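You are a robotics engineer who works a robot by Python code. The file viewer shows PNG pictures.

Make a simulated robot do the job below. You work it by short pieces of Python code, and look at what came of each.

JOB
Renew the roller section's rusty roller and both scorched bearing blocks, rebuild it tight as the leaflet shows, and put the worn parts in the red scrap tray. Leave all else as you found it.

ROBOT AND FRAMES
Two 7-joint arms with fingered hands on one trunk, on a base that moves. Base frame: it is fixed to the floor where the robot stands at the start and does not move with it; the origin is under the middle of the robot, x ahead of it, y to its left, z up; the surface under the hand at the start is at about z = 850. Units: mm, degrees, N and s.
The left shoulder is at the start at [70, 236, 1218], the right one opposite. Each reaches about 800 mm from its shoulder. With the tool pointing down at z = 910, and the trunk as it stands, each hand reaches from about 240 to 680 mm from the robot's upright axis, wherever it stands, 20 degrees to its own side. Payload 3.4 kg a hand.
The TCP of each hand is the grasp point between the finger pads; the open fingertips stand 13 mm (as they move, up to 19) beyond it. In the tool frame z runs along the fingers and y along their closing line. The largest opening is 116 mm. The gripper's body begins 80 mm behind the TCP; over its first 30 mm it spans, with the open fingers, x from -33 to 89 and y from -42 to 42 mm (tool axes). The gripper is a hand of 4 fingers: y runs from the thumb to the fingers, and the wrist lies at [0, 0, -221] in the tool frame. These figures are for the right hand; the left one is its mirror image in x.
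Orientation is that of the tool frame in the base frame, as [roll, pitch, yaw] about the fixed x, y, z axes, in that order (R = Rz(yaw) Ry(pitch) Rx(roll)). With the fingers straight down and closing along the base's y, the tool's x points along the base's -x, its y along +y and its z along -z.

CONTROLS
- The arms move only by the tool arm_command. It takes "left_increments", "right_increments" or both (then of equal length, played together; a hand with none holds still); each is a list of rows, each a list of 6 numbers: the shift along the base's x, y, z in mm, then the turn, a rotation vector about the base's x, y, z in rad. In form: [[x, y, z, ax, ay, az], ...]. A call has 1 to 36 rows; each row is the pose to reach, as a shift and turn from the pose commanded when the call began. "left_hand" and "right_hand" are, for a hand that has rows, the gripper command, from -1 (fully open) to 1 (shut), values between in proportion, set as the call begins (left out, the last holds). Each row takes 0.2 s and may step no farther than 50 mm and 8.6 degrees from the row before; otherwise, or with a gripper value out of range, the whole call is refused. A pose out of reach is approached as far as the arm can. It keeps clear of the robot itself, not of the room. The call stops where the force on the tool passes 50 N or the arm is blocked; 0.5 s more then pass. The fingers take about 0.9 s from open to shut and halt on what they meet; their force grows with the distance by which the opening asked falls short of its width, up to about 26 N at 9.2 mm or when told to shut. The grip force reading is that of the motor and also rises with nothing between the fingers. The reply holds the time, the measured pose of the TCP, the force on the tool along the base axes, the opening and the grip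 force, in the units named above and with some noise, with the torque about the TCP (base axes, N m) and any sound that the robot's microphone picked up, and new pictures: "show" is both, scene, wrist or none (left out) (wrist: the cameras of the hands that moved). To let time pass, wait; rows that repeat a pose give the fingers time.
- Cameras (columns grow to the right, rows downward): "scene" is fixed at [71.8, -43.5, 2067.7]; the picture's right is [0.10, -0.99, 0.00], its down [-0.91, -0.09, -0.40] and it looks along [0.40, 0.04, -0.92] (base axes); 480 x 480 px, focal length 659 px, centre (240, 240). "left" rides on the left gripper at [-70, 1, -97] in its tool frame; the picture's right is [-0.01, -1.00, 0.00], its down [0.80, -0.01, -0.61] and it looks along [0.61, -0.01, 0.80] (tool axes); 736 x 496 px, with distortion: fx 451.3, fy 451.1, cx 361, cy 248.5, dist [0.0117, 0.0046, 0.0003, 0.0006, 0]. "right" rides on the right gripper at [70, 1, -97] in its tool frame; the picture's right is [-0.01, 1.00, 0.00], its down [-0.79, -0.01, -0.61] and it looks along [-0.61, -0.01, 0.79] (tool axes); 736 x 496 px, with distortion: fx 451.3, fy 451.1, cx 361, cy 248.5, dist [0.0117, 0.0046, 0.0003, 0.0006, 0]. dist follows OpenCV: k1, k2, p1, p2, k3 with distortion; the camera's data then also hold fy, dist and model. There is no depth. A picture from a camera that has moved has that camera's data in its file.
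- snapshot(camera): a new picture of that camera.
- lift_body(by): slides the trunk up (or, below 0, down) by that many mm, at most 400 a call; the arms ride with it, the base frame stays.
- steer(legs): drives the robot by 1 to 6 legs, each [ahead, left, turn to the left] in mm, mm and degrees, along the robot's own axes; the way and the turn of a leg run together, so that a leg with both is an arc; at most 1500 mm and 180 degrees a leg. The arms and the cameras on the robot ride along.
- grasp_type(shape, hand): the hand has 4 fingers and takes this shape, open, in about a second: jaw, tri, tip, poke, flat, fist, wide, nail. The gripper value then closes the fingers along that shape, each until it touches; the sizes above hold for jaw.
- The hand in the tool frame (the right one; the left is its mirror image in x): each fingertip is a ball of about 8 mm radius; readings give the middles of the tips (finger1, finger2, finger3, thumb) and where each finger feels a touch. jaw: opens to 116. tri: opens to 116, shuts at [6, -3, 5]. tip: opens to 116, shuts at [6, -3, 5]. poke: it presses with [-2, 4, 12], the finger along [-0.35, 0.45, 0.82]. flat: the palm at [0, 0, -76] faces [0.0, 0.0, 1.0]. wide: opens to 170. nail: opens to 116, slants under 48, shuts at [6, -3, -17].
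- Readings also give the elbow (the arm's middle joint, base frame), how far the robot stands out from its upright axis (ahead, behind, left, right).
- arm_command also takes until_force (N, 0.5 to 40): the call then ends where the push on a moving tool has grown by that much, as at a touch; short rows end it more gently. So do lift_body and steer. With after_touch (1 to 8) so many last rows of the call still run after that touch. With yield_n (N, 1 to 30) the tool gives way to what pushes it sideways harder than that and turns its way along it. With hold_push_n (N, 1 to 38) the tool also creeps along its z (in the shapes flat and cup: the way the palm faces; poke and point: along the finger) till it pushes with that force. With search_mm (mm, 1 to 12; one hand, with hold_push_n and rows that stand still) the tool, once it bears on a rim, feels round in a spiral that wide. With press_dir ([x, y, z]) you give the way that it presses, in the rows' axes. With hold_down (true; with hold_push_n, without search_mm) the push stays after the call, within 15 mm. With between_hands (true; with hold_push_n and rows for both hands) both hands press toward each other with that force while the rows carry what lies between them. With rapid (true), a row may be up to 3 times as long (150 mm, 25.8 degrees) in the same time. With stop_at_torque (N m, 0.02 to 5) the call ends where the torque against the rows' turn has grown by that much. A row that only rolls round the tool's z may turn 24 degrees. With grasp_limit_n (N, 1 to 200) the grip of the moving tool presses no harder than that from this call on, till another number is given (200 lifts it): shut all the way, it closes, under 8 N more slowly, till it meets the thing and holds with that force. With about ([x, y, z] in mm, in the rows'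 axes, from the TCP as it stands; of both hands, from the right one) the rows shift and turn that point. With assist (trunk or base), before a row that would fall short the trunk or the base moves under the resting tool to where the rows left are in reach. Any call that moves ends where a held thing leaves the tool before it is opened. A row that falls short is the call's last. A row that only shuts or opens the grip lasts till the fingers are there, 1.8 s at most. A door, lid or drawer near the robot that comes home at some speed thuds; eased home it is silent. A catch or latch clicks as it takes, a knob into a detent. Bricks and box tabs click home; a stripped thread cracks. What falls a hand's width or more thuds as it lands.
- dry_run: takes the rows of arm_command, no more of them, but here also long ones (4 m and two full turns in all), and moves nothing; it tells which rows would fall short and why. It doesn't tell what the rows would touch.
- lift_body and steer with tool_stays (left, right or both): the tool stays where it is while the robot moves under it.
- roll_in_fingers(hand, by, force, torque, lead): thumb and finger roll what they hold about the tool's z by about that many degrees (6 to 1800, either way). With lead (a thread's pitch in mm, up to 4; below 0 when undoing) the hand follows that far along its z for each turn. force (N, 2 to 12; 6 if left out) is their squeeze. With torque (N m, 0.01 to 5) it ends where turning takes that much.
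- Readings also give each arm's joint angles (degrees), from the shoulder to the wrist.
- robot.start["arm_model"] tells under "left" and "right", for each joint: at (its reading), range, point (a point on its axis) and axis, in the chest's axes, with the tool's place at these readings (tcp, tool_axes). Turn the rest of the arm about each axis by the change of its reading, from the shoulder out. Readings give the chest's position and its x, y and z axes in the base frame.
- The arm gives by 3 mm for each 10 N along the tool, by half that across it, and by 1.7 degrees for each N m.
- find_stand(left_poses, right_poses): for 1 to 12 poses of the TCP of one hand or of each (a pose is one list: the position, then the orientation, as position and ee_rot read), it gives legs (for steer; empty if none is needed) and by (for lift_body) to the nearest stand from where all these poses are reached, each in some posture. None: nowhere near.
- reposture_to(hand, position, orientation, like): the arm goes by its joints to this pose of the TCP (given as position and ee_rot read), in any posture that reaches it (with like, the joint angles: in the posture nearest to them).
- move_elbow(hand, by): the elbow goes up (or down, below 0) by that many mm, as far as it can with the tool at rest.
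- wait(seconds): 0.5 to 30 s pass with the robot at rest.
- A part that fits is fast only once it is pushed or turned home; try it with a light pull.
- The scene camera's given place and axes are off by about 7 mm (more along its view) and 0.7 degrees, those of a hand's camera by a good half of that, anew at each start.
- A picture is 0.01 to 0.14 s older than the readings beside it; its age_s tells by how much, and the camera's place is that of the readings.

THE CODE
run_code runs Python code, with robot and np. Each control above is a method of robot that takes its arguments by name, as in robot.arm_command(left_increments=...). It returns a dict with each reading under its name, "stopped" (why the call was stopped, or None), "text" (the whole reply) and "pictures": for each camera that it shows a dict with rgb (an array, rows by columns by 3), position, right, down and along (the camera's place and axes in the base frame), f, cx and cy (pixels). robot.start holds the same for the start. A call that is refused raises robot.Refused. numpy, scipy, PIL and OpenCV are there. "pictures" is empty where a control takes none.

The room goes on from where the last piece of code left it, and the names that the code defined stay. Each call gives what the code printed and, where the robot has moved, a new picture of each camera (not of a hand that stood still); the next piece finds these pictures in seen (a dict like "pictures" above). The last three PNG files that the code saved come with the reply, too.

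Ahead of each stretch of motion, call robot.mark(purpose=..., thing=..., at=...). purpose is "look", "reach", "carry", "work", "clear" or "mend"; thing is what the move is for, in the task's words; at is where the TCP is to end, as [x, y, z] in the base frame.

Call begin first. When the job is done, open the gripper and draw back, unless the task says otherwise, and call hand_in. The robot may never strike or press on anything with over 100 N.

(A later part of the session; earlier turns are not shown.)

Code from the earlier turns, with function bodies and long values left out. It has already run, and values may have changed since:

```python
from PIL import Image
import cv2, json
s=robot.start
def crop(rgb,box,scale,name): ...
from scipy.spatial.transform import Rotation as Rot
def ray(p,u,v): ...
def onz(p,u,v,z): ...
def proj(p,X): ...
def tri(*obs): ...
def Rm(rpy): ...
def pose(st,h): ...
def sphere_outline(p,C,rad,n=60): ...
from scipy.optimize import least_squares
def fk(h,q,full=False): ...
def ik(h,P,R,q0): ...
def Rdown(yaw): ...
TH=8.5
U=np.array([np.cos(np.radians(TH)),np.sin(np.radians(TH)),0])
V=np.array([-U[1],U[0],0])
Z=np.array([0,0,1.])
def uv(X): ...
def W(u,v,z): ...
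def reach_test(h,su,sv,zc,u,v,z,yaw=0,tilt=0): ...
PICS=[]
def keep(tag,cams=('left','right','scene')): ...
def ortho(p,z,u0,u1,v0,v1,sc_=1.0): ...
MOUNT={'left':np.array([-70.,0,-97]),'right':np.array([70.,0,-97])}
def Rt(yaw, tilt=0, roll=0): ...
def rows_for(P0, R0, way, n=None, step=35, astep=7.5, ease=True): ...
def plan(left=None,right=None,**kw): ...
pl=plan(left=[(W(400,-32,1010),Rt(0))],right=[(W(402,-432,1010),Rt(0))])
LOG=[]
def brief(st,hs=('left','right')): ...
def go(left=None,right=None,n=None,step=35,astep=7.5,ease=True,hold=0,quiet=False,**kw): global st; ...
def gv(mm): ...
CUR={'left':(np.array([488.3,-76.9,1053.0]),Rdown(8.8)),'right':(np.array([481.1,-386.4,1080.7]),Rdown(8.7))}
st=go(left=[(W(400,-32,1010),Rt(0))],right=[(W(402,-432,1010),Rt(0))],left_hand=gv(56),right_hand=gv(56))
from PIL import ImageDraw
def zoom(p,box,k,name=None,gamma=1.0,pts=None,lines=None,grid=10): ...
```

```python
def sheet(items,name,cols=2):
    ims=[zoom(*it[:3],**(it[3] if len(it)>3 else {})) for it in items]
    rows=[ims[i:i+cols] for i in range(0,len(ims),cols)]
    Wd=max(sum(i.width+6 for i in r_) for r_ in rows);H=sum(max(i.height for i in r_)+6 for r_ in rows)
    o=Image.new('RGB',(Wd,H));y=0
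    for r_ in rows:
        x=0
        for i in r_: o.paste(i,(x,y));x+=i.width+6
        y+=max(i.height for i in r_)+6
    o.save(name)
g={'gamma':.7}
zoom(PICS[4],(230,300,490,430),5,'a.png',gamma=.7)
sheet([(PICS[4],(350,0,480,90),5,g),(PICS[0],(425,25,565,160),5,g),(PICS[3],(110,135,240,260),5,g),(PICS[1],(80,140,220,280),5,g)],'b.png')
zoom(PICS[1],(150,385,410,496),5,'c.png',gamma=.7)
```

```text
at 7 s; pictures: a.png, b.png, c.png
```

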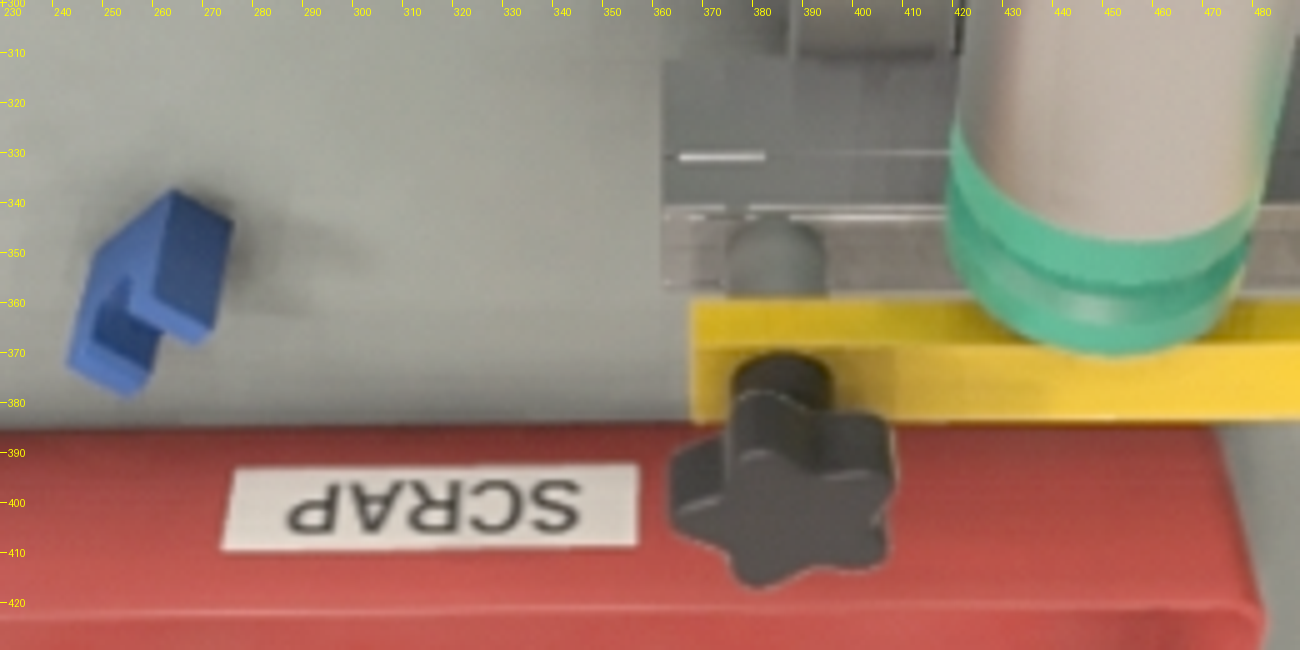

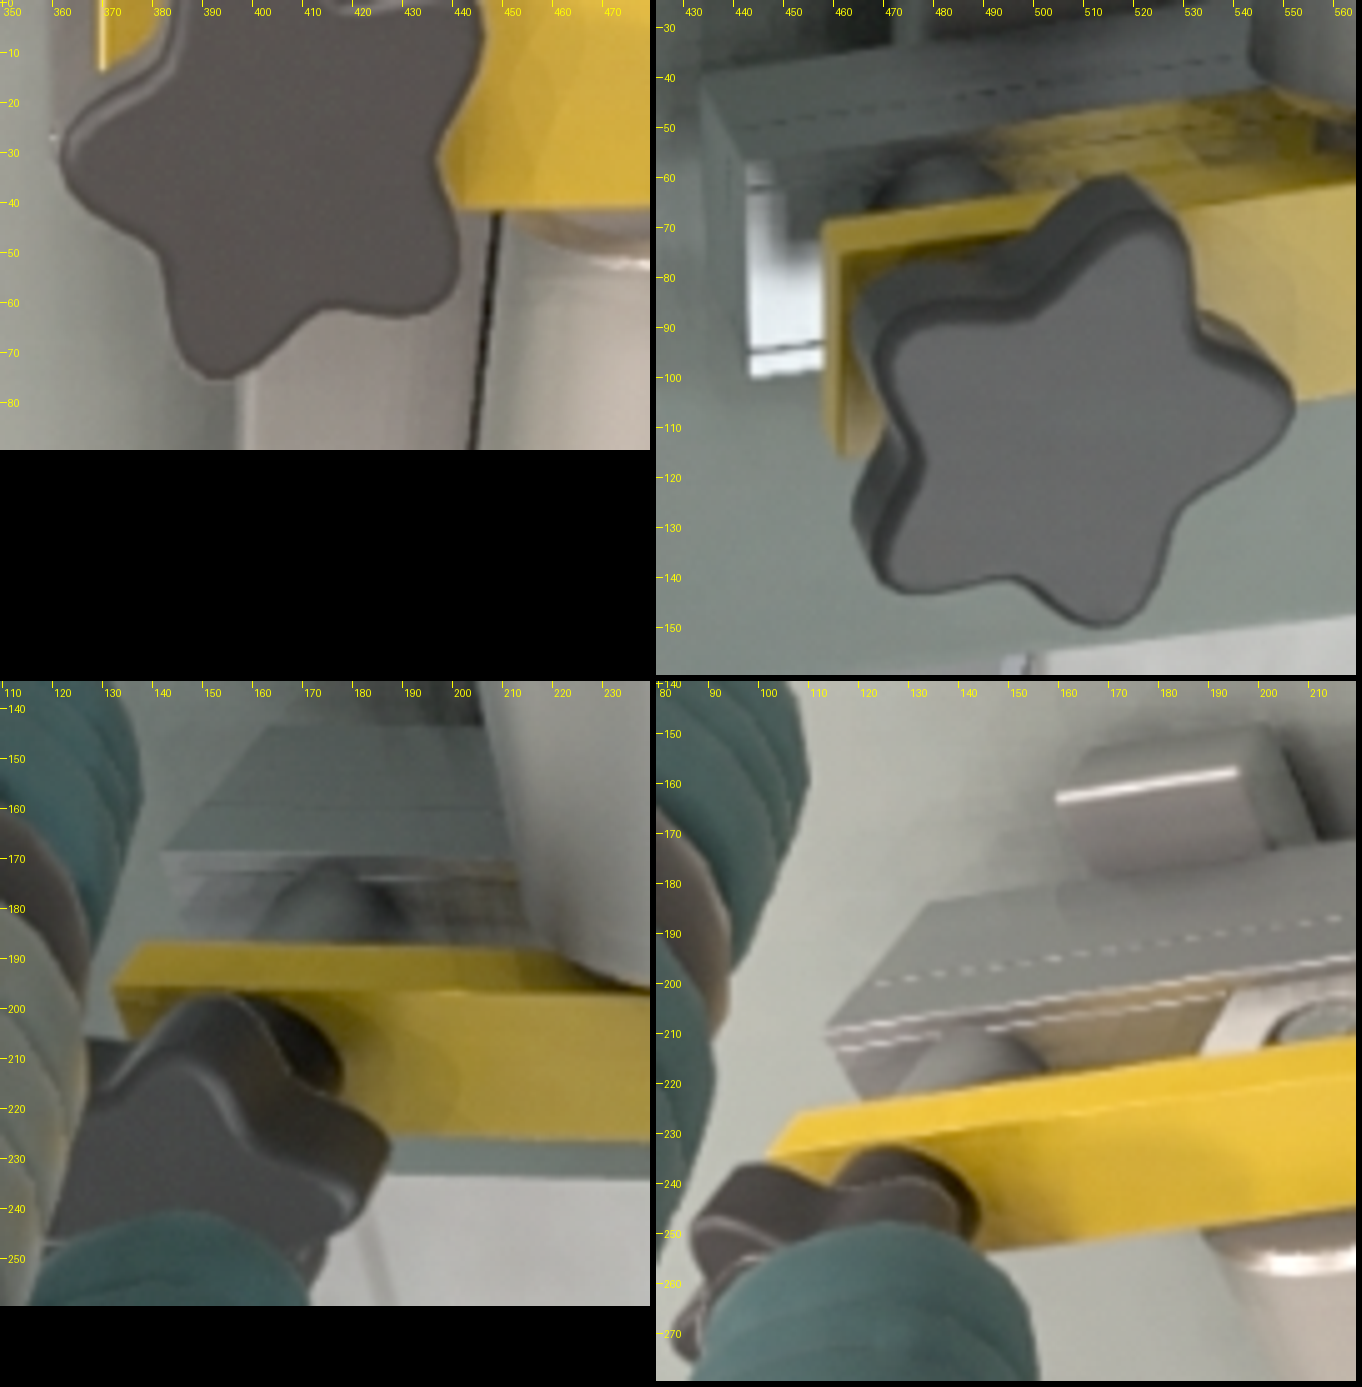

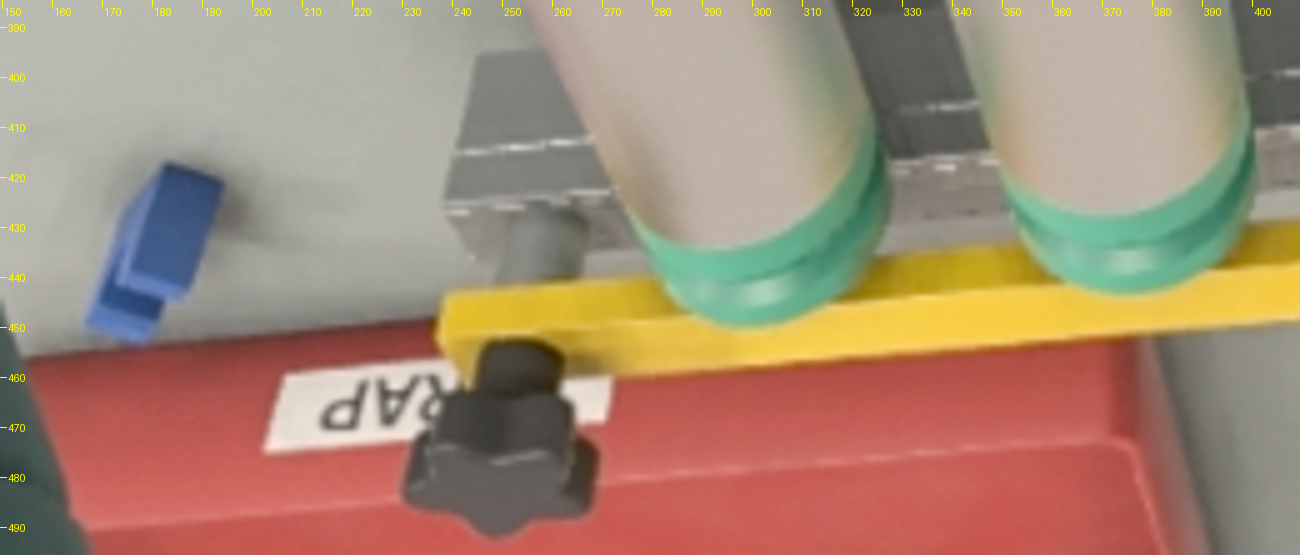

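```python
OBS=[]  # (pic, name, u, v, sigma)
def add(pic,org,k,d,off=(0,0),sig=0.6):
    for nm,xy in d:
        OBS.append((pic,nm,org[0]+(xy[0]-off[0]+.5)/k-.5,org[1]+(xy[1]-off[1]+.5)/k-.5,sig))
add(7,(280,0),5,[('bar n r o t',(163,428)),('bar n r o b',(175,381)),('bar n * o b',(700,379)),('bar n * o b',(1200,375)),('bar n * o t',(1200,416)),('bar n * i t',(700,678)),('bar n * i t',(1000,675)),('rail n r o t',(132,297)),('rail n r o b',(172,192))])
add(7,(190,370),5,[('bar f r i b',(746,406)),('bar f r i t',(746,470)),('bar f r o t',(750,537)),('rail f r i t',(721,284)),('rail f r i b',(730,82)),('S1',(287,465)),('S2',(727,459)),('S3',(724,560)),('S4',(266,567)),('B1',(206,181)),('B2',(275,213))])
add(4,(230,300),5,[('bar f r i b',(690,300)),('bar f r i t',(692,347)),('bar f r o t',(694,422)),('rail f r i t',(661,209)),('rail f r i b',(662,59)),('S1',(236,469)),('S2',(639,464)),('S3',(638,545)),('S4',(221,550)),('B1',(174,189)),('B2',(235,222)),('bar f * o t',(1280,419)),('bar f * i b',(1280,298))])
add(4,(350,0),5,[('bar n r i t',(100,71)),('bar n * i t',(600,207))])
add(1,(80,140),5,[('bar n r o t',(766,1155)),('bar n r o b',(797,1114)),('rail n r o t',(825,1026)),('rail n r o b',(928,903)),('bar n * o b',(1340,1038)),('bar n * i t',(1100,1242))],off=(656,681))
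add(1,(150,385),5,[('bar f r i b',(445,297)),('bar f r i t',(437,338)),('rail f r i t',(445,205)),('rail f r i b',(478,54)),('S1',(286,375)),('S4',(263,453)),('S3',(607,421)),('B1',(165,162)),('B2',(225,182)),('bar f * i b',(1280,220)),('bar f * o t',(1280,321))])
add(1,(400,50),3.8,[('bar n * o b',(780,408)),('bar n * i t',(820,544)),('bar n * i t',(350,613))])
add(6,(310,20),5,[('bar n l i b',(150,314)),('bar n l i t',(148,359)),('rail n l i t',(104,231)),('bar n * i b',(700,326)),('bar n * o t',(700,611)),('bar n * o t',(1280,620)),('bar n * i t',(1280,378))])
add(0,(425,25),5,[('bar n l i b',(823,226)),('bar n l i t',(839,255)),('bar n l o t',(838,458)),('rail n l i t',(746,162)),('rail n l o t',(750,378)),('rail n l i b',(700,70)),('bar n * o t',(1340,392)),('bar n * i t',(1340,186))],off=(656,0))
add(0,(400,0),3.8,[('bar n * o t',(1250,312))])
add(3,(110,135),5,[('bar n l i b',(143,942)),('bar n l i t',(112,987)),('rail n l i t',(161,851)),('rail n l i b',(268,727)),('bar n * o t',(600,1141)),('bar n * i t',(500,992))],off=(0,681))
add(7,(280,0),5,[(f'knob n r {i}',xy) for i,xy in enumerate([(275,414),(608,522),(598,848),(303,942),(77,692)])],sig=1.2)
add(4,(350,0),5,[(f'knob n r {i}',xy) for i,xy in ((2,(448,303)),(3,(218,379)),(4,(61,162)))],sig=1.2)
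add(6,(310,20),5,[(f'knob n l {i}',xy) for i,xy in enumerate([(430,363),(614,622),(398,855),(125,770),(118,462)])],sig=1.2)
add(0,(425,25),5,[(f'knob n l {i}',xy) for i,xy in enumerate([(1142,212),(1296,405),(1103,628),(880,582),(880,325)])],off=(656,0),sig=1.2)
add(4,(230,300),5,[(f'knob f r {i}',xy) for i,xy in enumerate([(765,450),(888,478),(882,562),(755,588),(672,518)])],sig=1.0)
add(5,(230,130),5,[('knob f r c',(929,219)),('knob n r c',(1056,884)),('B1',(1130,237)),('S1',(1104,67)),('S2',(886,80)),('S3',(897,50)),('S4',(1106,39)),('bar f * o t',(600,247)),('bar n * i t',(760,895)),('bar n * i t',(370,915))],sig=0.5)
add(5,(0,150),5,[('knob f l c',(1047,174)),('knob n l c',(1080,849)),('bar n l o b',(1039,913)),('bar f l i b',(1012,243))],sig=0.5)
PAR=dict(cu=535.,cv=-232.,th=0.,A=135.,w=11.,L=208.,zt=935.,zb=925.,wr=13.,Lr=213.,zr=905.,zrb=870.,B=198.,zk=960.,Rk=18.,phnr=170.,phnl=-10.,phfr=170.,phfl=0.)
FREE=dict(S1=W(800,-550,865),S2=W(800,-470,865),S3=W(800,-470,890),S4=W(800,-550,890),B1=W(720,-555,850),B2=W(725,-545,850))
def SEC(P,a,b,z):
    t=np.radians(P['th']);return W(P['cu']+a*np.cos(t)-b*np.sin(t),P['cv']+a*np.sin(t)+b*np.cos(t),z)
def mpoint(P,nm,bb=None):
    t=nm.split();sa=-1 if t[1]=='n' else 1
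    sb={'l':1,'r':-1,'*':bb}[t[2]]
    if t[0]=='knob':
        if t[3]=='c': return SEC(P,sa*P['A'],sb*P['B'],P['zk'])
        an=np.radians(P['ph'+t[1]+t[2]]-72*int(t[3]))
        return SEC(P,sa*P['A']+P['Rk']*np.cos(an),sb*P['B']+P['Rk']*np.sin(an),P['zk'])
    so=1 if t[3]=='o' else -1
    if t[0]=='bar': return SEC(P,sa*(P['A']+so*P['w']),sb*P['L'],P['zt'] if t[4]=='t' else P['zb'])
    if t[0]=='rail': return SEC(P,sa*(P['A']+so*P['wr']),sb*P['Lr'],P['zr'] if t[4]=='t' else P['zrb'])
CAL={c:np.zeros(6) for c in ('left','right','scene')}
def corr(p,c=None,extra=None):
    c=CAL[p['cam']] if c is None else c
    if extra is not None: c=c+extra
    M=np.stack([p['right'],p['down'],p['along']],1);uu,_,vt=np.linalg.svd(M);M=uu@vt
    M2=M@Rot.from_rotvec(np.radians(c[3:])).as_matrix()
    q=dict(p);q['position']=p['position']+M@c[:3];q['right'],q['down'],q['along']=M2.T
    return q
def fproj(p,X):
    Xr=np.atleast_2d(X)-p['position']
    z=Xr@p['along'];x=Xr@p['right']/z;y=Xr@p['down']/z
    k=p.get('dist',np.zeros(5));r2=x*x+y*y;d=1+k[0]*r2+k[1]*r2*r2
    return np.stack([(x*d+2*k[2]*x*y+k[3]*(r2+2*x*x))*p['f']+p['cx'],(y*d+k[2]*(r2+2*y*y)+2*k[3]*x*y)*p.get('fy',p['f'])+p['cy']],1)
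EXTRA={}
def bundle(ps=0.4,pa=0.05,extra_res=None,verbose=True):
    keys=list(PAR);fk_=list(FREE);pics=sorted({o[0] for o in OBS if PICS[o[0]]['cam']!='scene'})
    x0=np.r_[[PAR[k] for k in keys],np.concatenate([FREE[k] for k in fk_]),np.concatenate([CAL[c] for c in CAL]),np.zeros(6*len(pics))]
    def un(x):
        P=dict(zip(keys,x));i=len(keys)
        F={k:x[i+3*j:i+3*j+3] for j,k in enumerate(fk_)};i+=3*len(fk_)
        C={c:x[i+6*j:i+6*j+6] for j,c in enumerate(CAL)};i+=18
        E={k:x[i+6*j:i+6*j+6] for j,k in enumerate(pics)}
        return P,F,C,E
    def res(x,det=False):
        P,F,C,E=un(x);cams={k:corr(PICS[k],C[PICS[k]['cam']],E.get(k)) for k in {o[0] for o in OBS}}
        out=[];D=[]
        for k,nm,u,v,sg in OBS:
            p=cams[k]
            if '*' in nm:
                A_,B_=mpoint(P,nm,-1),mpoint(P,nm,1);o,d=ray(p,u,v)
                n=np.cross(A_-o,B_-o);n/=np.linalg.norm(n);e=[n@d*p['f']]
            else:
                X=F[nm] if nm in F else mpoint(P,nm);e=fproj(p,X)[0]-[u,v]
            out+=[a/sg for a in e];D.append((k,nm,np.round(e,1).tolist()))
        for c in C: out+=list(C[c]/(np.array([4,4,7,.5,.5,.5]) if c=='scene' else np.array([2.5,2.5,2.5,.3,.3,.3])))
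        for k in E: out+=list(E[k]/np.array([ps]*3+[pa]*3))
        out+=[(P[k]-PAR[k])/100 for k in keys]
        if extra_res: out+=list(extra_res(P,F,C))
        return D if det else np.array(out)
    o=least_squares(res,x0,loss='soft_l1',f_scale=2,max_nfev=30)
    P,F,C,E=un(o.x);PAR.update(P);FREE.update(F);CAL.update(C);EXTRA.update(E)
    sd=np.sqrt(np.diag(np.linalg.pinv(o.jac.T@o.jac)));sP,sF,sC,_=un(sd)
    print('cost',round(o.cost,1),'n',len(o.fun))
    print({k:(round(float(P[k]),2),round(float(sP[k]),1)) for k in keys})
    for c in C: print(c,C[c],sC[c])
    if verbose:
        print({k:uv(v).round(1).tolist() for k,v in F.items()})
        for k in E: print(k,E[k])
    print([d for d in res(o.x,True) if np.abs(d[2]).max()>1.6])
bundle()
```

```text
cost 150.5 n 274
{'cu': (531.55, 2.2), 'cv': (-232.91, 1.6), 'th': (0.06, 0.1), 'A': (134.59, 0.5), 'w': (9.81, 0.1), 'L': (214.38, 0.9), 'zt': (937.67, 2.5), 'zb': (928.04, 2.5), 'wr': (11.22, 0.2), 'Lr': (219.09, 0.9), 'zr': (909.25, 2.5), 'zrb': (872.97, 2.5), 'B': (199.55, 0.9), 'zk': (963.03, 2.4), 'Rk': (19.11, 0.1), 'phnr': (198.2, 0.6), 'phnl': (-17.59, 0.6), 'phfr': (196.89, 1.5), 'phfl': (-0.0, 100.0)}
left [-1.96  4.79 -0.21 -0.24 -0.01 -0.51] [1.82 2.68 1.84 0.18 0.19 0.15]
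right [ 0.64  0.07  6.98  0.03  0.14 -0.03] [2.02 1.84 2.89 0.1  0.12 0.13]
scene [  2.15   0.54 -10.23  -0.14   0.34   0.66] [3.35 3.43 5.41 0.17 0.15 0.16]
{'S1': [786.8, -547.2, 868.6], 'S2': [785.9, -457.5, 868.5], 'S3': [788.6, -457.7, 887.2], 'S4': [788.2, -547.5, 888.0], 'B1': [711.3, -553.5, 853.7], 'B2': [720.6, -541.8, 854.6]}
0 [-0.33 -0.16 -0.12  0.01 -0.02 -0.  ]
1 [-0.16  0.05  0.06  0.01 -0.01 -0.  ]
3 [ 0.24  0.35  0.14 -0.02  0.03 -0.  ]
4 [ 1.03  0.17  0.08 -0.02  0.04  0.01]
6 [ 0.03 -0.07 -0.02  0.01 -0.   -0.  ]
7 [-0.56 -0.22 -0.04  0.01 -0.02 -0.01]
[(4, 'bar n r i t', [0.9, 27.8]), (7, 'knob n r 0', [-1.8, 0.2]), (7, 'knob n r 3', [-2.6, -0.8]), (4, 'knob n r 2', [1.3, -2.0]), (4, 'knob n r 3', [-1.7, -0.4]), (6, 'knob n l 0', [2.2, 0.6]), (6, 'knob n l 2', [2.5, -1.1]), (0, 'knob n l 0', [1.8, -0.6]), (0, 'knob n l 2', [3.0, -0.7]), (5, 'S1', [-1.9, 0.0])]
at 7 s; pictures: none, as the robot has not moved
```

```python
OBS=[o for o in OBS if not(o[0]==4 and o[1]=='bar n r i t')]
OBS=[(o[0],o[1],o[2],o[3],2.0) if (o[1].startswith('knob') and o[1][-1]!='c') else o for o in OBS]
from scipy.ndimage import map_coordinates, gaussian_filter
CAMAX={'right':np.array([[-0.0098,1,0.0015],[-0.7948,-0.0068,-0.6067],[-0.6067,-0.007,0.795]]).T,
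       'left':np.array([[-0.0098,-1,-0.0015],[0.7948,-0.0068,-0.6067],[0.6067,-0.007,0.795]]).T}
for h in CAMAX:
    uu,_,vt=np.linalg.svd(CAMAX[h]);CAMAX[h]=uu@vt
MOUNT={'left':np.array([-70.,1,-97]),'right':np.array([70.,1,-97])}
def toolcam(h):
    p={k:PICS[0][k] for k in ('f','fy','cx','cy','dist')};p['cam']=h;p['position']=MOUNT[h];p['right'],p['down'],p['along']=CAMAX[h].T
    return p
def tcp_of(p):
    h=p['cam'];M=np.stack([p['right'],p['down'],p['along']],1);uu,_,vt=np.linalg.svd(M);R=uu@vt@CAMAX[h].T
    return p['position']-R@MOUNT[h],R
for i,stt in ((0,s),(6,st)):
    for j,h in enumerate(('left','right')): print(h,tcp_of(PICS[i+j])[0]-stt[h+'_position'])
def tip_contour(p,c,rad,a0,a1,n=12):
    im=gaussian_filter(p['rgb'].astype(float),(0.6,0.6,0));out=[]
    for a in np.radians(np.linspace(a0,a1,n)):
        t=np.arange(rad*0.55,rad*1.5,0.1);xs=c[0]+t*np.cos(a);ys=c[1]-t*np.sin(a)
        col=np.stack([map_coordinates(im[...,k],[ys,xs],order=1) for k in range(3)],1)
        teal=(col[:,2]+col[:,1]-2*col[:,0])/(col.sum(1)+10)
        inside=np.where(teal>0.17)[0]
        if len(inside)==0: continue
        j=inside[-1];g_=np.linalg.norm(np.gradient(col,axis=0),axis=1)
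        lo_,hi_=max(j-20,0),min(j+20,len(t));jj=np.arange(lo_,hi_);w_=g_[jj]**4
        tt=(t[jj]*w_).sum()/w_.sum();out.append((c[0]+tt*np.cos(a),c[1]-tt*np.sin(a)))
    return np.array(out)
TIPOBS=[]
for pic,items in ((7,[((200,153),37,-25,95,(19,-36)),((519,150),37,85,205,(19,36)),((233,277),29,-20,90,(-19,-36)),((492,275),29,85,200,(-19,36))]),
                  (6,[((226,156),35,-25,95,(-19,36)),((519,159),35,85,205,(-19,-36)),((247,271),28,-20,90,(19,36)),((490,274),28,85,200,(19,-36))])):
    allp=[]
    for c,rad,a0,a1,xy in items:
        pts=tip_contour(PICS[pic],c,rad,a0,a1);TIPOBS.append((PICS[pic]['cam'],xy,pts));allp+=list(pts)
    zoom(PICS[pic],(160,100,560,330),3,'a.png' if pic==7 else 'b.png',pts=allp,grid=20)
PAR.update(tr=8.5,tz=5.,ty=0.)
def tipres(P,F,C):
    out=[]
    for h,xy,pts in TIPOBS:
        p=corr(toolcam(h),C[h]);Cc=np.array([xy[0],xy[1]+np.sign(xy[1])*P['ty'],P['tz']])
        for u,v in pts:
            o,d=ray(p,u,v);out.append((np.linalg.norm(np.cross(Cc-o,d))-P['tr'])/0.5)
    out+=[(P['tz']-5)/1.5,P['ty']/0.7]
    return out
import inspect
src=inspect.getsource(bundle) if False else None
bundle(extra_res=tipres)
```

```text
left [-0.25 -1.1  -1.57]
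right [ 0.67 -1.31  0.37]
left [0.46 0.2  0.31]
right [ 0.99  1.07 -0.37]
cost 60.0 n 373
{'cu': (534.48, 0.5), 'cv': (-233.6, 0.4), 'th': (-0.04, 0.1), 'A': (134.93, 0.4), 'w': (9.87, 0.1), 'L': (214.69, 0.3), 'zt': (936.95, 1.4), 'zb': (927.36, 1.4), 'wr': (11.23, 0.2), 'Lr': (219.37, 0.4), 'zr': (908.53, 1.4), 'zrb': (872.23, 1.5), 'B': (199.9, 0.3), 'zk': (962.14, 1.4), 'Rk': (19.17, 0.2), 'phnr': (198.09, 0.8), 'phnl': (-17.6, 0.8), 'phfr': (196.95, 2.7), 'phfl': (-0.0, 100.0), 'tr': (7.54, 0.2), 'tz': (5.2, 1.2), 'ty': (0.03, 0.2)}
left [-2.46  1.55 -1.9  -0.37  0.1  -0.39] [0.42 0.85 1.09 0.18 0.17 0.1 ]
right [-0.08  1.18  8.5  -0.04  0.14  0.04] [0.25 0.79 1.09 0.1  0.1  0.09]
scene [  2.29   0.23 -10.3   -0.04   0.35   0.74] [3.23 3.32 2.85 0.16 0.15 0.12]
{'S1': [789.9, -548.8, 867.9], 'S2': [789.0, -458.8, 867.9], 'S3': [791.7, -459.0, 886.7], 'S4': [791.3, -549.1, 887.4], 'B1': [714.3, -554.9, 852.8], 'B2': [723.6, -543.2, 853.7]}
0 [-0.69 -0.17 -0.05  0.01 -0.04 -0.  ]
1 [0.06 0.18 0.24 0.01 0.01 0.  ]
3 [ 0.33  0.46  0.18 -0.03  0.03 -0.01]
4 [ 0.56  0.13 -0.09 -0.03  0.04 -0.01]
6 [ 0.17  0.07  0.01 -0.    0.    0.01]
7 [-0.59 -0.15  0.09  0.02 -0.04  0.01]
[(7, 'knob n r 0', [-1.8, 0.1]), (7, 'knob n r 3', [-2.9, -0.8]), (4, 'knob n r 2', [1.7, -1.5]), (6, 'knob n l 0', [2.5, 0.6]), (6, 'knob n l 2', [2.7, -1.2]), (0, 'knob n l 0', [1.8, -0.6]), (0, 'knob n l 2', [2.8, -0.7]), (5, 'S1', [-1.9, -0.0])]
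at 7 s; pictures: a.png, b.png
```

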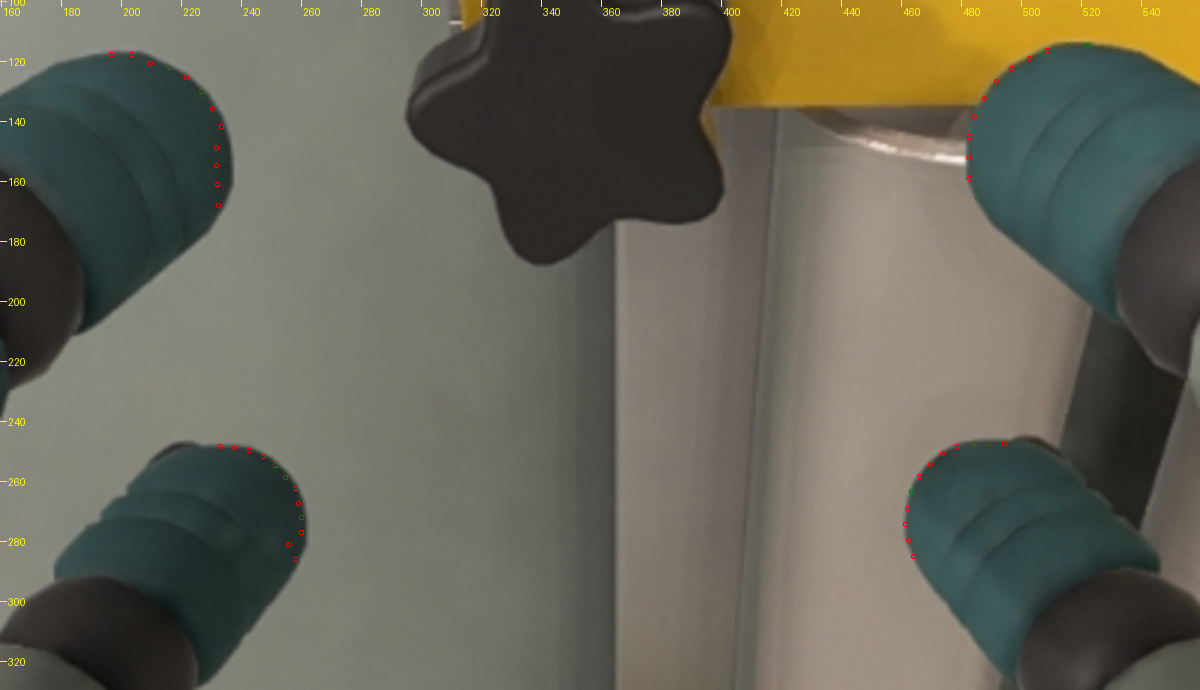

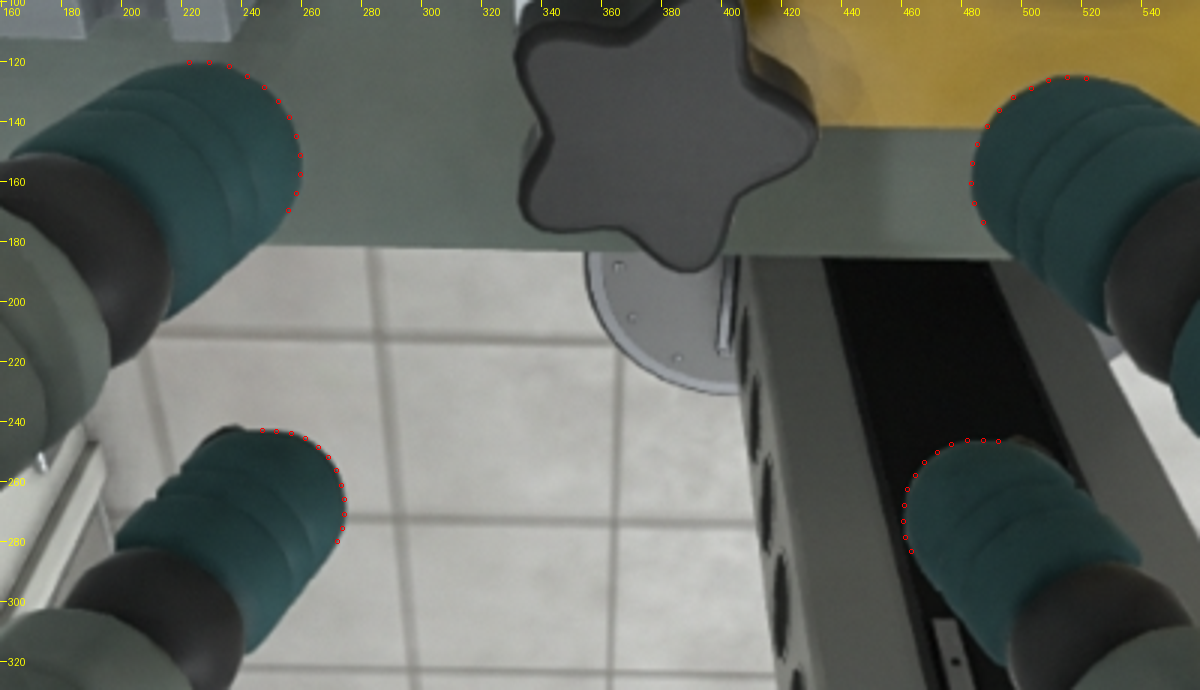

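```python
def tip_contour(p,c,rad,a0,a1,n=12):
    im=gaussian_filter(p['rgb'].astype(float),(0.6,0.6,0));out=[]
    for a in np.radians(np.linspace(a0,a1,n)):
        t=np.arange(rad*0.8,rad*1.2,0.1);xs=c[0]+t*np.cos(a);ys=c[1]-t*np.sin(a)
        col=np.stack([map_coordinates(im[...,k],[ys,xs],order=1) for k in range(3)],1)
        g_=np.linalg.norm(np.gradient(col,axis=0),axis=1);j=np.argmax(g_)
        jj=np.arange(max(j-15,0),min(j+16,len(t)));w_=g_[jj]**2
        tt=(t[jj]*w_).sum()/w_.sum();out.append((c[0]+tt*np.cos(a),c[1]-tt*np.sin(a)))
    return np.array(out)
TIPOBS=[]
for pic,items in ((7,[((200,153),37,-25,95,(19,-36)),((519,150),37,85,205,(19,36)),((233,277),29,-20,85,(-19,-36)),((492,275),29,95,200,(-19,36))]),
                  (6,[((226,156),35,-25,95,(-19,36)),((519,159),35,85,205,(-19,-36)),((247,271),28,-20,85,(19,36)),((490,274),28,95,200,(19,-36))])):
    allp=[]
    for c,rad,a0,a1,xy in items:
        pts=tip_contour(PICS[pic],c,rad,a0,a1);TIPOBS.append((PICS[pic]['cam'],xy,pts));allp+=list(pts)
    if pic==7: zoom(PICS[pic],(160,100,560,330),3,'a.png',pts=allp,grid=20)
bundle(extra_res=tipres,ps=0.25,pa=0.03)
for i in (6,7): print(uv(tcp_of(PICS[i])[0]))
def C_(i): return corr(PICS[i])
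# knob side profile from the far right knob in picture 7 and 4
p=C_(4);c=SEC(PAR,135,-200,0)
for z in (937,945,947,949,951,962,964):
    print(z,fproj(p,c+z*Z-U*8)[0],fproj(p,c+z*Z-U*19)[0])
```

```text
cost 63.7 n 373
{'cu': (534.4, 0.4), 'cv': (-233.6, 0.3), 'th': (-0.04, 0.1), 'A': (135.01, 0.3), 'w': (9.86, 0.1), 'L': (214.72, 0.3), 'zt': (937.28, 1.3), 'zb': (927.71, 1.3), 'wr': (11.19, 0.2), 'Lr': (219.4, 0.3), 'zr': (908.91, 1.4), 'zrb': (872.57, 1.4), 'B': (199.97, 0.3), 'zk': (962.4, 1.4), 'Rk': (19.14, 0.2), 'phnr': (198.06, 0.8), 'phnl': (-17.58, 0.8), 'phfr': (196.93, 2.7), 'phfl': (-0.0, 100.0), 'tr': (7.66, 0.2), 'tz': (5.07, 1.2), 'ty': (-0.12, 0.2)}
left [-2.27  1.32 -1.22 -0.45  0.03 -0.43] [0.37 0.84 1.07 0.17 0.15 0.09]
right [-0.33  1.37  7.96 -0.03  0.19  0.07] [0.23 0.78 1.07 0.09 0.09 0.08]
scene [  2.49   0.28 -10.98  -0.03   0.33   0.75] [3.24 3.29 2.71 0.15 0.15 0.11]
{'S1': [789.9, -548.8, 868.2], 'S2': [788.9, -458.8, 868.3], 'S3': [791.6, -459.0, 887.1], 'S4': [791.3, -549.1, 887.7], 'B1': [714.3, -554.9, 853.1], 'B2': [723.6, -543.2, 854.0]}
0 [-0.43 -0.22 -0.06  0.01 -0.02 -0.  ]
1 [ 0.05  0.09  0.13  0.    0.01 -0.  ]
3 [ 0.17  0.43  0.1  -0.02  0.02 -0.01]
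4 [ 0.45  0.12 -0.06 -0.02  0.03 -0.01]
6 [ 0.12  0.06 -0.01 -0.    0.    0.01]
7 [-0.54 -0.18  0.08  0.02 -0.03  0.01]
[(7, 'knob n r 0', [-1.8, 0.1]), (7, 'knob n r 3', [-2.9, -1.1]), (4, 'knob n r 2', [1.8, -1.6]), (6, 'knob n l 0', [2.6, 0.6]), (6, 'knob n l 2', [2.8, -0.8]), (0, 'knob n l 0', [1.8, -0.6]), (0, 'knob n l 2', [2.8, -0.5]), (5, 'S1', [-2.0, -0.0])]
[ 398.3   -30.01 1011.31]
[ 401.74 -430.74 1012.03]
937 [387.12 370.52] [387.51 361.89]
945 [387.65 378.63] [388.05 370.  ]
947 [387.78 380.71] [388.19 372.08]
949 [387.92 382.8 ] [388.33 374.17]
951 [388.05 384.91] [388.47 376.28]
962 [388.83 396.87] [389.27 388.25]
964 [388.98 399.11] [389.42 390.49]
at 7 s; pictures: a.png
```

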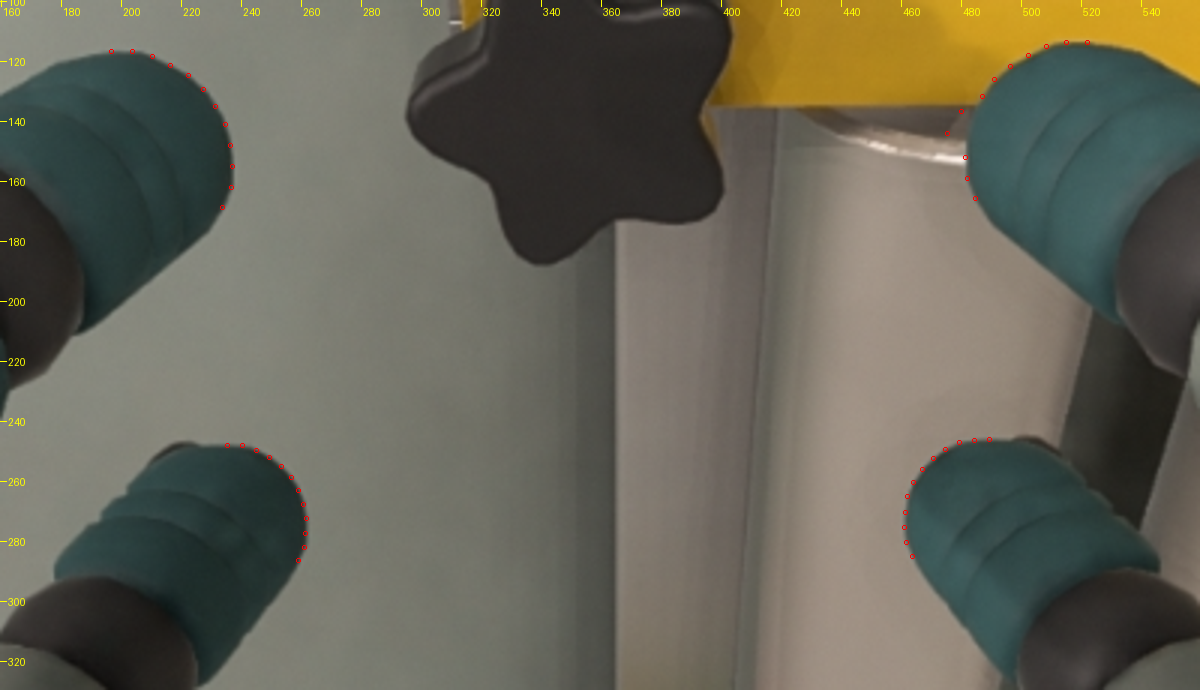

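```python
def true_pose(h):
    p=robot.snapshot(camera=h)['pictures'][h];p['cam']=h
    return tcp_of(p)
def yaw_of(R): return float(np.degrees(np.arctan2(R[:,1]@(-U),R[:,1]@V)))
def show(h):
    P,R=true_pose(h);print(h,'true',uv(P).round(2),'yaw %.2f'%yaw_of(R),uv(R[:,2]).round(4).tolist(),'cmd',uv(CUR[h][0]).round(2))
# the commanded pose is taken as the resting pose read from the cameras
for h in ('left','right'): CUR[h]=true_pose(h);show(h)
KN={k:SEC(PAR,a*135,b*200,961.5) for k,(a,b) in dict(NL=(-1,1),NR=(-1,-1),FL=(1,1),FR=(1,-1)).items()}
print({k:uv(v) for k,v in KN.items()})
robot.mark(purpose='reach',thing='near star knobs',at=list(KN['NR']))
st=go(left=[(KN['NL']+Z*25,Rt(-85)),(KN['NL'],Rt(-108))],right=[(KN['NR']+Z*25,Rt(0)),(KN['NR'],Rt(0))],left_hand=gv(44),right_hand=gv(44))
for h in ('left','right'): show(h)
K=keep('atN')
```

```text
left true [ 398.3   -30.01 1011.31] yaw 0.20 [-0.003, 0.0002, -1.0] cmd [ 398.3   -30.01 1011.31]
right true [ 401.74 -430.74 1012.03] yaw 0.23 [-0.001, 0.0037, -1.0] cmd [ 401.74 -430.74 1012.03]
{'NL': array([399.55, -33.5 , 961.5 ]), 'NR': array([ 399.25, -433.5 ,  961.5 ]), 'FL': array([669.55, -33.7 , 961.5 ]), 'FR': array([ 669.25, -433.7 ,  961.5 ])}
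left: uvz [400.7 -35.  961.3] yaw -108.4 zax [-0.003, 0.001, -1.0] F [ 0.3  0.2 -0.4] T [ 0.04 -0.01  0.  ] open 44.0 g 0.1 q [74, 66, -81, 137, -99, 91, -128]
right: uvz [ 397.7 -433.6  959.8] yaw -0.3 zax [-0.003, 0.0, -1.0] F [-0.2 -0.4 -0.4] T [-0.    0.05  0.02] open 43.7 g 0.0 q [-39, 133, 29, 138, -80, 54, 161]
   left joints allow a turn about the tool's z of : [40.0, -300.0]
   right joints allow a turn about the tool's z of : [10.0, -330.0]
left true [402.46 -34.03 961.32] yaw -108.41 [-0.0033, -0.0016, -1.0] cmd [399.55 -33.5  961.5 ]
right true [ 399.46 -434.29  961.62] yaw -0.34 [-0.0025, 0.0022, -1.0] cmd [ 399.25 -433.5   961.5 ]
pics {'left': 9, 'right': 10, 'scene': 11}
at 10 s; pictures: scene, right, left
```

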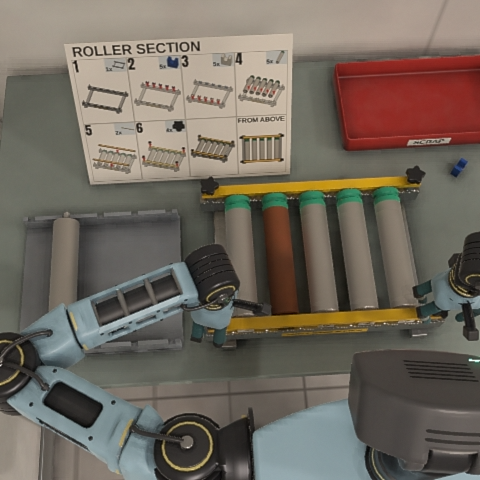

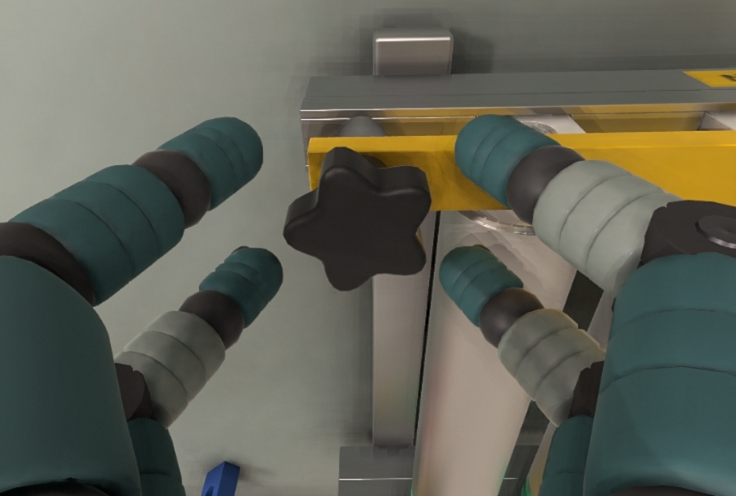

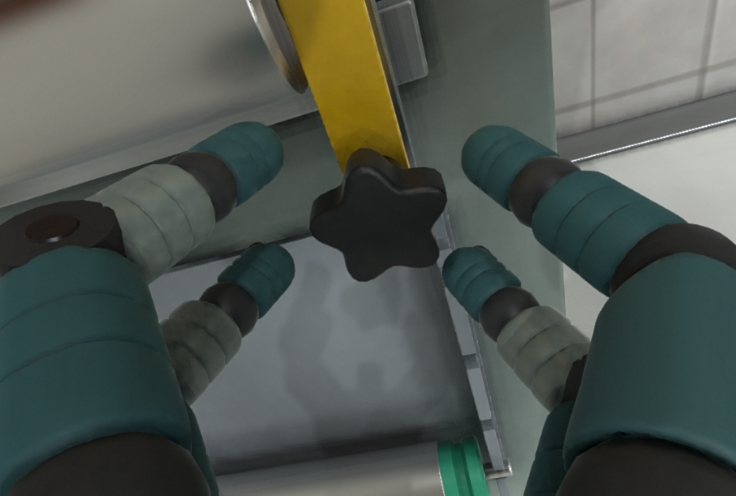

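```python
STAR=dict(r0=16.3,r1=2.9,r2=0.,t=11.)
def dark_contour(p,c,rad,thr=None):
    rgb=p['rgb'].astype(float);g_=gaussian_filter(rgb,(0.7,0.7,0))
    v=g_.max(2);sat=(g_.max(2)-g_.min(2))
    cu,cv_=int(c[0]),int(c[1]);base=np.median(v[cv_-6:cv_+6,cu-6:cu+6])
    thr=base+14 if thr is None else thr
    teal=(g_[...,1]+g_[...,2]-2*g_[...,0])>16
    m=((v<thr)&~teal&(sat<22)).astype(np.uint8)
    yy,xx=np.mgrid[:m.shape[0],:m.shape[1]];m[(xx-c[0])**2+(yy-c[1])**2>rad**2]=0
    m=cv2.morphologyEx(m,cv2.MORPH_OPEN,np.ones((3,3),np.uint8))
    n,lab=cv2.connectedComponents(m);m=(lab==lab[cv_,cu]).astype(np.uint8)
    cs,_=cv2.findContours(m,cv2.RETR_EXTERNAL,cv2.CHAIN_APPROX_NONE)
    c_=max(cs,key=len)[:,0,:].astype(float)
    # snap to the strongest edge along the normal
    t=np.roll(c_,-3,0)-np.roll(c_,3,0);nn=np.stack([t[:,1],-t[:,0]],1);nn/=np.linalg.norm(nn,axis=1,keepdims=True)+1e-9
    ss=np.arange(-2.5,2.6,.25);out=[]
    for q,n_ in zip(c_[::2],nn[::2]):
        col=np.stack([map_coordinates(g_[...,k],[q[1]+ss*n_[1],q[0]+ss*n_[0]],order=1) for k in range(3)],1)
        gr=np.linalg.norm(np.gradient(col,axis=0),axis=1);w_=gr**4+1e-9
        if gr.max()>1.2: out.append(q+n_*(ss*w_).sum()/w_.sum())
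    return np.array(out)
def rays(p,pts):
    K_=np.array([[p['f'],0,p['cx']],[0,p.get('fy',p['f']),p['cy']],[0,0,1.]])
    xy=cv2.undistortPoints(np.array(pts,float)[:,None,:],K_,np.array(p.get('dist',np.zeros(5)),float))[:,0,:]
    d=p['along']+xy[:,:1]*p['right']+xy[:,1:]*p['down'];return d/np.linalg.norm(d,axis=1,keepdims=True)
def star_res(o,d,cu,cv_,zt,ph,S):
    zs=np.linspace(zt-S['t'],zt,9);X=o+d[:,None,:]*((zs[None,:]-o[2])/d[:,2:3])[...,None]
    a=X@U-cu;b=X@V-cv_;th=np.arctan2(b,a)-np.radians(ph)
    return (np.hypot(a,b)-(S['r0']+S['r1']*np.cos(5*th)+S['r2']*np.cos(10*th))).min(1)
def fit_star(p,guess,zt=None,shape=False,thr=None,name=None,R=None):
    # guess: base point of the top middle; zt None: height from the size
    c=fproj(p,guess)[0];rad=451*30/((guess-p['position'])@p['along'])
    pts=dark_contour(p,c,rad,thr);d=rays(p,pts);o=p['position'];g0=uv(guess);best=None
    for ph in (0,18,36,54):
        def f(x):
            S=dict(zip(STAR,x[4:])) if shape else STAR
            return np.r_[star_res(o,d,x[0],x[1],x[2],x[3],S),0 if zt is None else (x[2]-zt)*30]
        r_=least_squares(f,np.r_[g0,ph,list(STAR.values())] if shape else np.r_[g0,ph],loss='cauchy',f_scale=0.4)
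        if best is None or r_.cost<best.cost: best=r_
    x=best.x;x[3]%=72
    print('star',x.round(2),'med res %.2f'%np.median(np.abs(best.fun)),'n',len(pts))
    if name:
        S=dict(zip(STAR,x[4:])) if shape else STAR;th=np.linspace(0,2*np.pi,120);rr=S['r0']+S['r1']*np.cos(5*th)+S['r2']*np.cos(10*th);an=th+np.radians(x[3])
        L=[fproj(p,np.array([W(x[0]+r1*np.cos(a1),x[1]+r1*np.sin(a1),z) for r1,a1 in zip(rr,an)])) for z in (x[2],x[2]-S['t'])]
        b=int(rad*1.1);zoom(p,(int(c[0])-b,int(c[1])-b,int(c[0])+b,int(c[1])+b),3,name,gamma=.7,lines=L,grid=20)
    return x
x=fit_star(C_(10),KN['NR']+Z,zt=962.5,shape=True,name='a.png')
STAR=dict(zip(STAR,x[4:]))
fit_star(C_(7),KN['NR']+Z);fit_star(C_(10),KN['NR']+Z)
fit_star(C_(0),KN['NL']+Z,zt=962.5);fit_star(C_(6),KN['NL']+Z,zt=962.5);fit_star(C_(9),KN['NL']+Z,zt=962.5,name='b.png');fit_star(C_(9),KN['NL']+Z);
```

```text
star [ 400.4  -433.93  962.5    53.83   16.16    2.97    0.12   11.14] med res 0.13 n 243
star [ 400.55 -432.9   960.88   53.81] med res 0.19 n 169
star [ 400.38 -433.93  962.52   53.83] med res 0.13 n 243
star [399.1  -34.35 962.5   54.04] med res 0.16 n 130
star [399.46 -33.39 962.5   54.07] med res 0.35 n 240
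star [399.57 -33.51 962.5   53.69] med res 0.27 n 275
star [399.77 -32.78 961.48  53.7 ] med res 0.22 n 275
at 10 s; pictures: a.png, b.png
```

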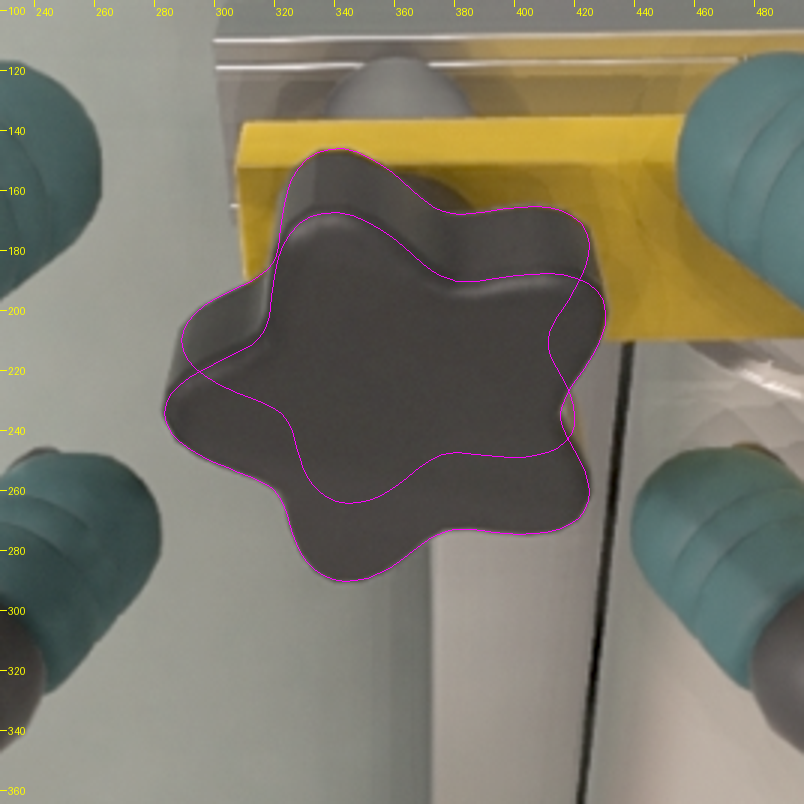

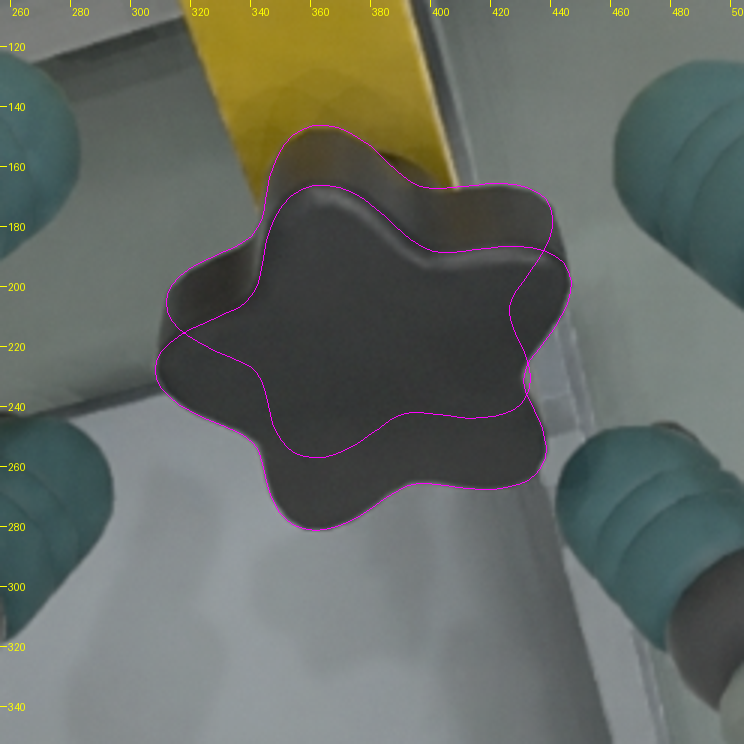

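```python
def sync(*hs):
    for h in hs: CUR[h]=true_pose(h)
sync('left','right')
KN['NL']=W(399.6,-33.4,961);KN['NR']=W(400.2,-433.6,961)
robot.mark(purpose='work',thing='near star knobs',at=list(KN['NR']))
st=go(left=[(KN['NL'],Rt(-108))],right=[(KN['NR'],Rt(0))],n=1,hold=4,left_hand=1,right_hand=1)
print(st['text'])
for h in ('left','right'): show(h)
st=go(right=[(KN['NR'],Rt(8))],n=2,hold=1,stop_at_torque=1.5)
print(st['right_fingertips']);show('right')
K=keep('gripN',('left','right'))
fit_star(corr(K['right']),KN['NR']+Z,zt=962.5,name='a.png')
```

```text
left: uvz [398.5 -32.8 961.5] yaw -107.8 zax [0.006, 0.0, -1.0] F [-0.4 -0.5 -0.2] T [0.01 0.03 0.01] open 15.6 g 18.1 q [73, 67, -81, 138, -99, 90, -127]
right: uvz [ 400.  -433.4  959.9] yaw 0.1 zax [0.002, -0.003, -1.0] F [-0.5  2.8  1.4] T [ 0.02 -0.    0.03] open 14.3 g 0.0 q [-40, 134, 29, 138, -80, 54, 161]
   left_mean force : [-0.21, -0.11, 0.21]
   left_touch : [[-14.9, 9.6, 5.3], [15.1, 9.8, 4.8], [13.0, -14.1, 5.3], [-12.4, -14.0, 4.9]]
   right_mean force : [0.0, 0.2, 0.17]
   right_touch : [[12.9, 14.9, 5.0], [-13.1, 12.0, 5.6], [-16.3, -9.3, 4.8], [15.7, -9.7, 5.0]]
   left joints allow a turn about the tool's z of : [40.0, -300.0]
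   right joints allow a turn about the tool's z of : [10.0, -330.0]
time_s: 12.0
left_position: [399.0, 26.5, 961.5]
left_ee_rot: [179.7, -0.1, 80.7]
left_wrist_force: [-0.3, -0.6, -0.2]
left_mean force: [-0.21, -0.11, 0.21]
left_torque: [0.01, 0.03, 0.01]
left_opening: 15.6
left_grasp_force: 18.1
left_shape: tip
left_fingertips: [[-18.6, 14.5, 4.7], [19.9, 15.5, 4.0], [19.0, -17.5, 5.1], [-18.3, -15.4, 4.8]]
left_touch: [[-14.9, 9.6, 5.3], [15.1, 9.8, 4.8], [13.0, -14.1, 5.3], [-12.4, -14.0, 4.9]]
left_joint angles: [73.4, 66.9, -81.0, 138.3, -99.3, 90.4, -127.1]
left_elbow: [227.9, 280.0, 1185.9]
right_position: [459.7, -369.5, 959.9]
right_ee_rot: [-179.8, 0.1, -171.4]
right_wrist_force: [-0.9, 2.7, 1.4]
right_mean force: [0.0, 0.2, 0.17]
right_torque: [0.02, 0.0, 0.03]
right_opening: 14.3
right_grasp_force: 0.0
right_shape: tip
right_fingertips: [[19.2, 18.6, 5.0], [-19.9, 14.0, 6.6], [-18.7, -16.4, 5.2], [19.2, -17.2, 5.3]]
right_touch: [[12.9, 14.9, 5.0], [-13.1, 12.0, 5.6], [-16.3, -9.3, 4.8], [15.7, -9.7, 5.0]]
right_joint angles: [-39.5, 134.1, 28.9, 138.1, -80.0, 53.9, 160.8]
right_elbow: [380.7, -603.2, 1356.7]
left joints allow a turn about the tool's z of: [40.0, -300.0]
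right joints allow a turn about the tool's z of: [10.0, -330.0]
trunk travel left (down, up): [-725.0, 215.0]
robot x, y, heading: [106.3, -221.7, 9.0]
stands out: [390.0, 263.0, 538.0, 496.0]
chest position: [105.9, -220.7, 1218.8]
chest axes: [[0.9886, 0.1506, -0.0022], [-0.1506, 0.9886, -0.0003], [0.0021, 0.0007, 1.0]]
left true [399.74 -33.85 962.29] yaw -107.88 [0.0062, -0.0021, -1.0] cmd [399.6 -33.4 961. ]
right true [ 399.89 -432.86  961.44] yaw 0.12 [0.0006, -0.0042, -1.0] cmd [ 400.2 -433.6  961. ]
right: uvz [ 399.9 -435.   957.2] yaw 8.1 zax [-0.001, -0.004, -1.0] F [ 1.4 -3.4 -0.1] T [ 0.07 -0.09 -0.03] open 10.6 g 26.1 q [-40, 134, 29, 138, -81, 54, 153]
   left_touch : [[-14.7, 6.9, 3.2], [16.4, 6.3, 1.8], [16.1, -5.2, 0.8], [-15.4, -0.9, -0.2]]
   right_touch : [[16.2, 8.0, 1.4], [-14.4, 0.1, 2.1], [-16.1, -7.4, 2.6], [17.3, -5.2, 1.8]]
   right joints allow a turn about the tool's z of : [20.0, -320.0]
[[18.8, 10.0, 2.1], [-18.7, -2.1, -0.6], [-19.3, -9.2, 2.8], [20.1, -9.1, 1.3]]
right true [ 401.09 -434.79  958.6 ] yaw 8.11 [-0.0026, -0.0025, -1.0] cmd [ 400.2 -433.6  961. ]
pics {'left': 12, 'right': 13}
star [ 399.59 -432.51  962.5    50.15] med res 1.64 n 256
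at 13 s; pictures: scene, right, left, a.png
```

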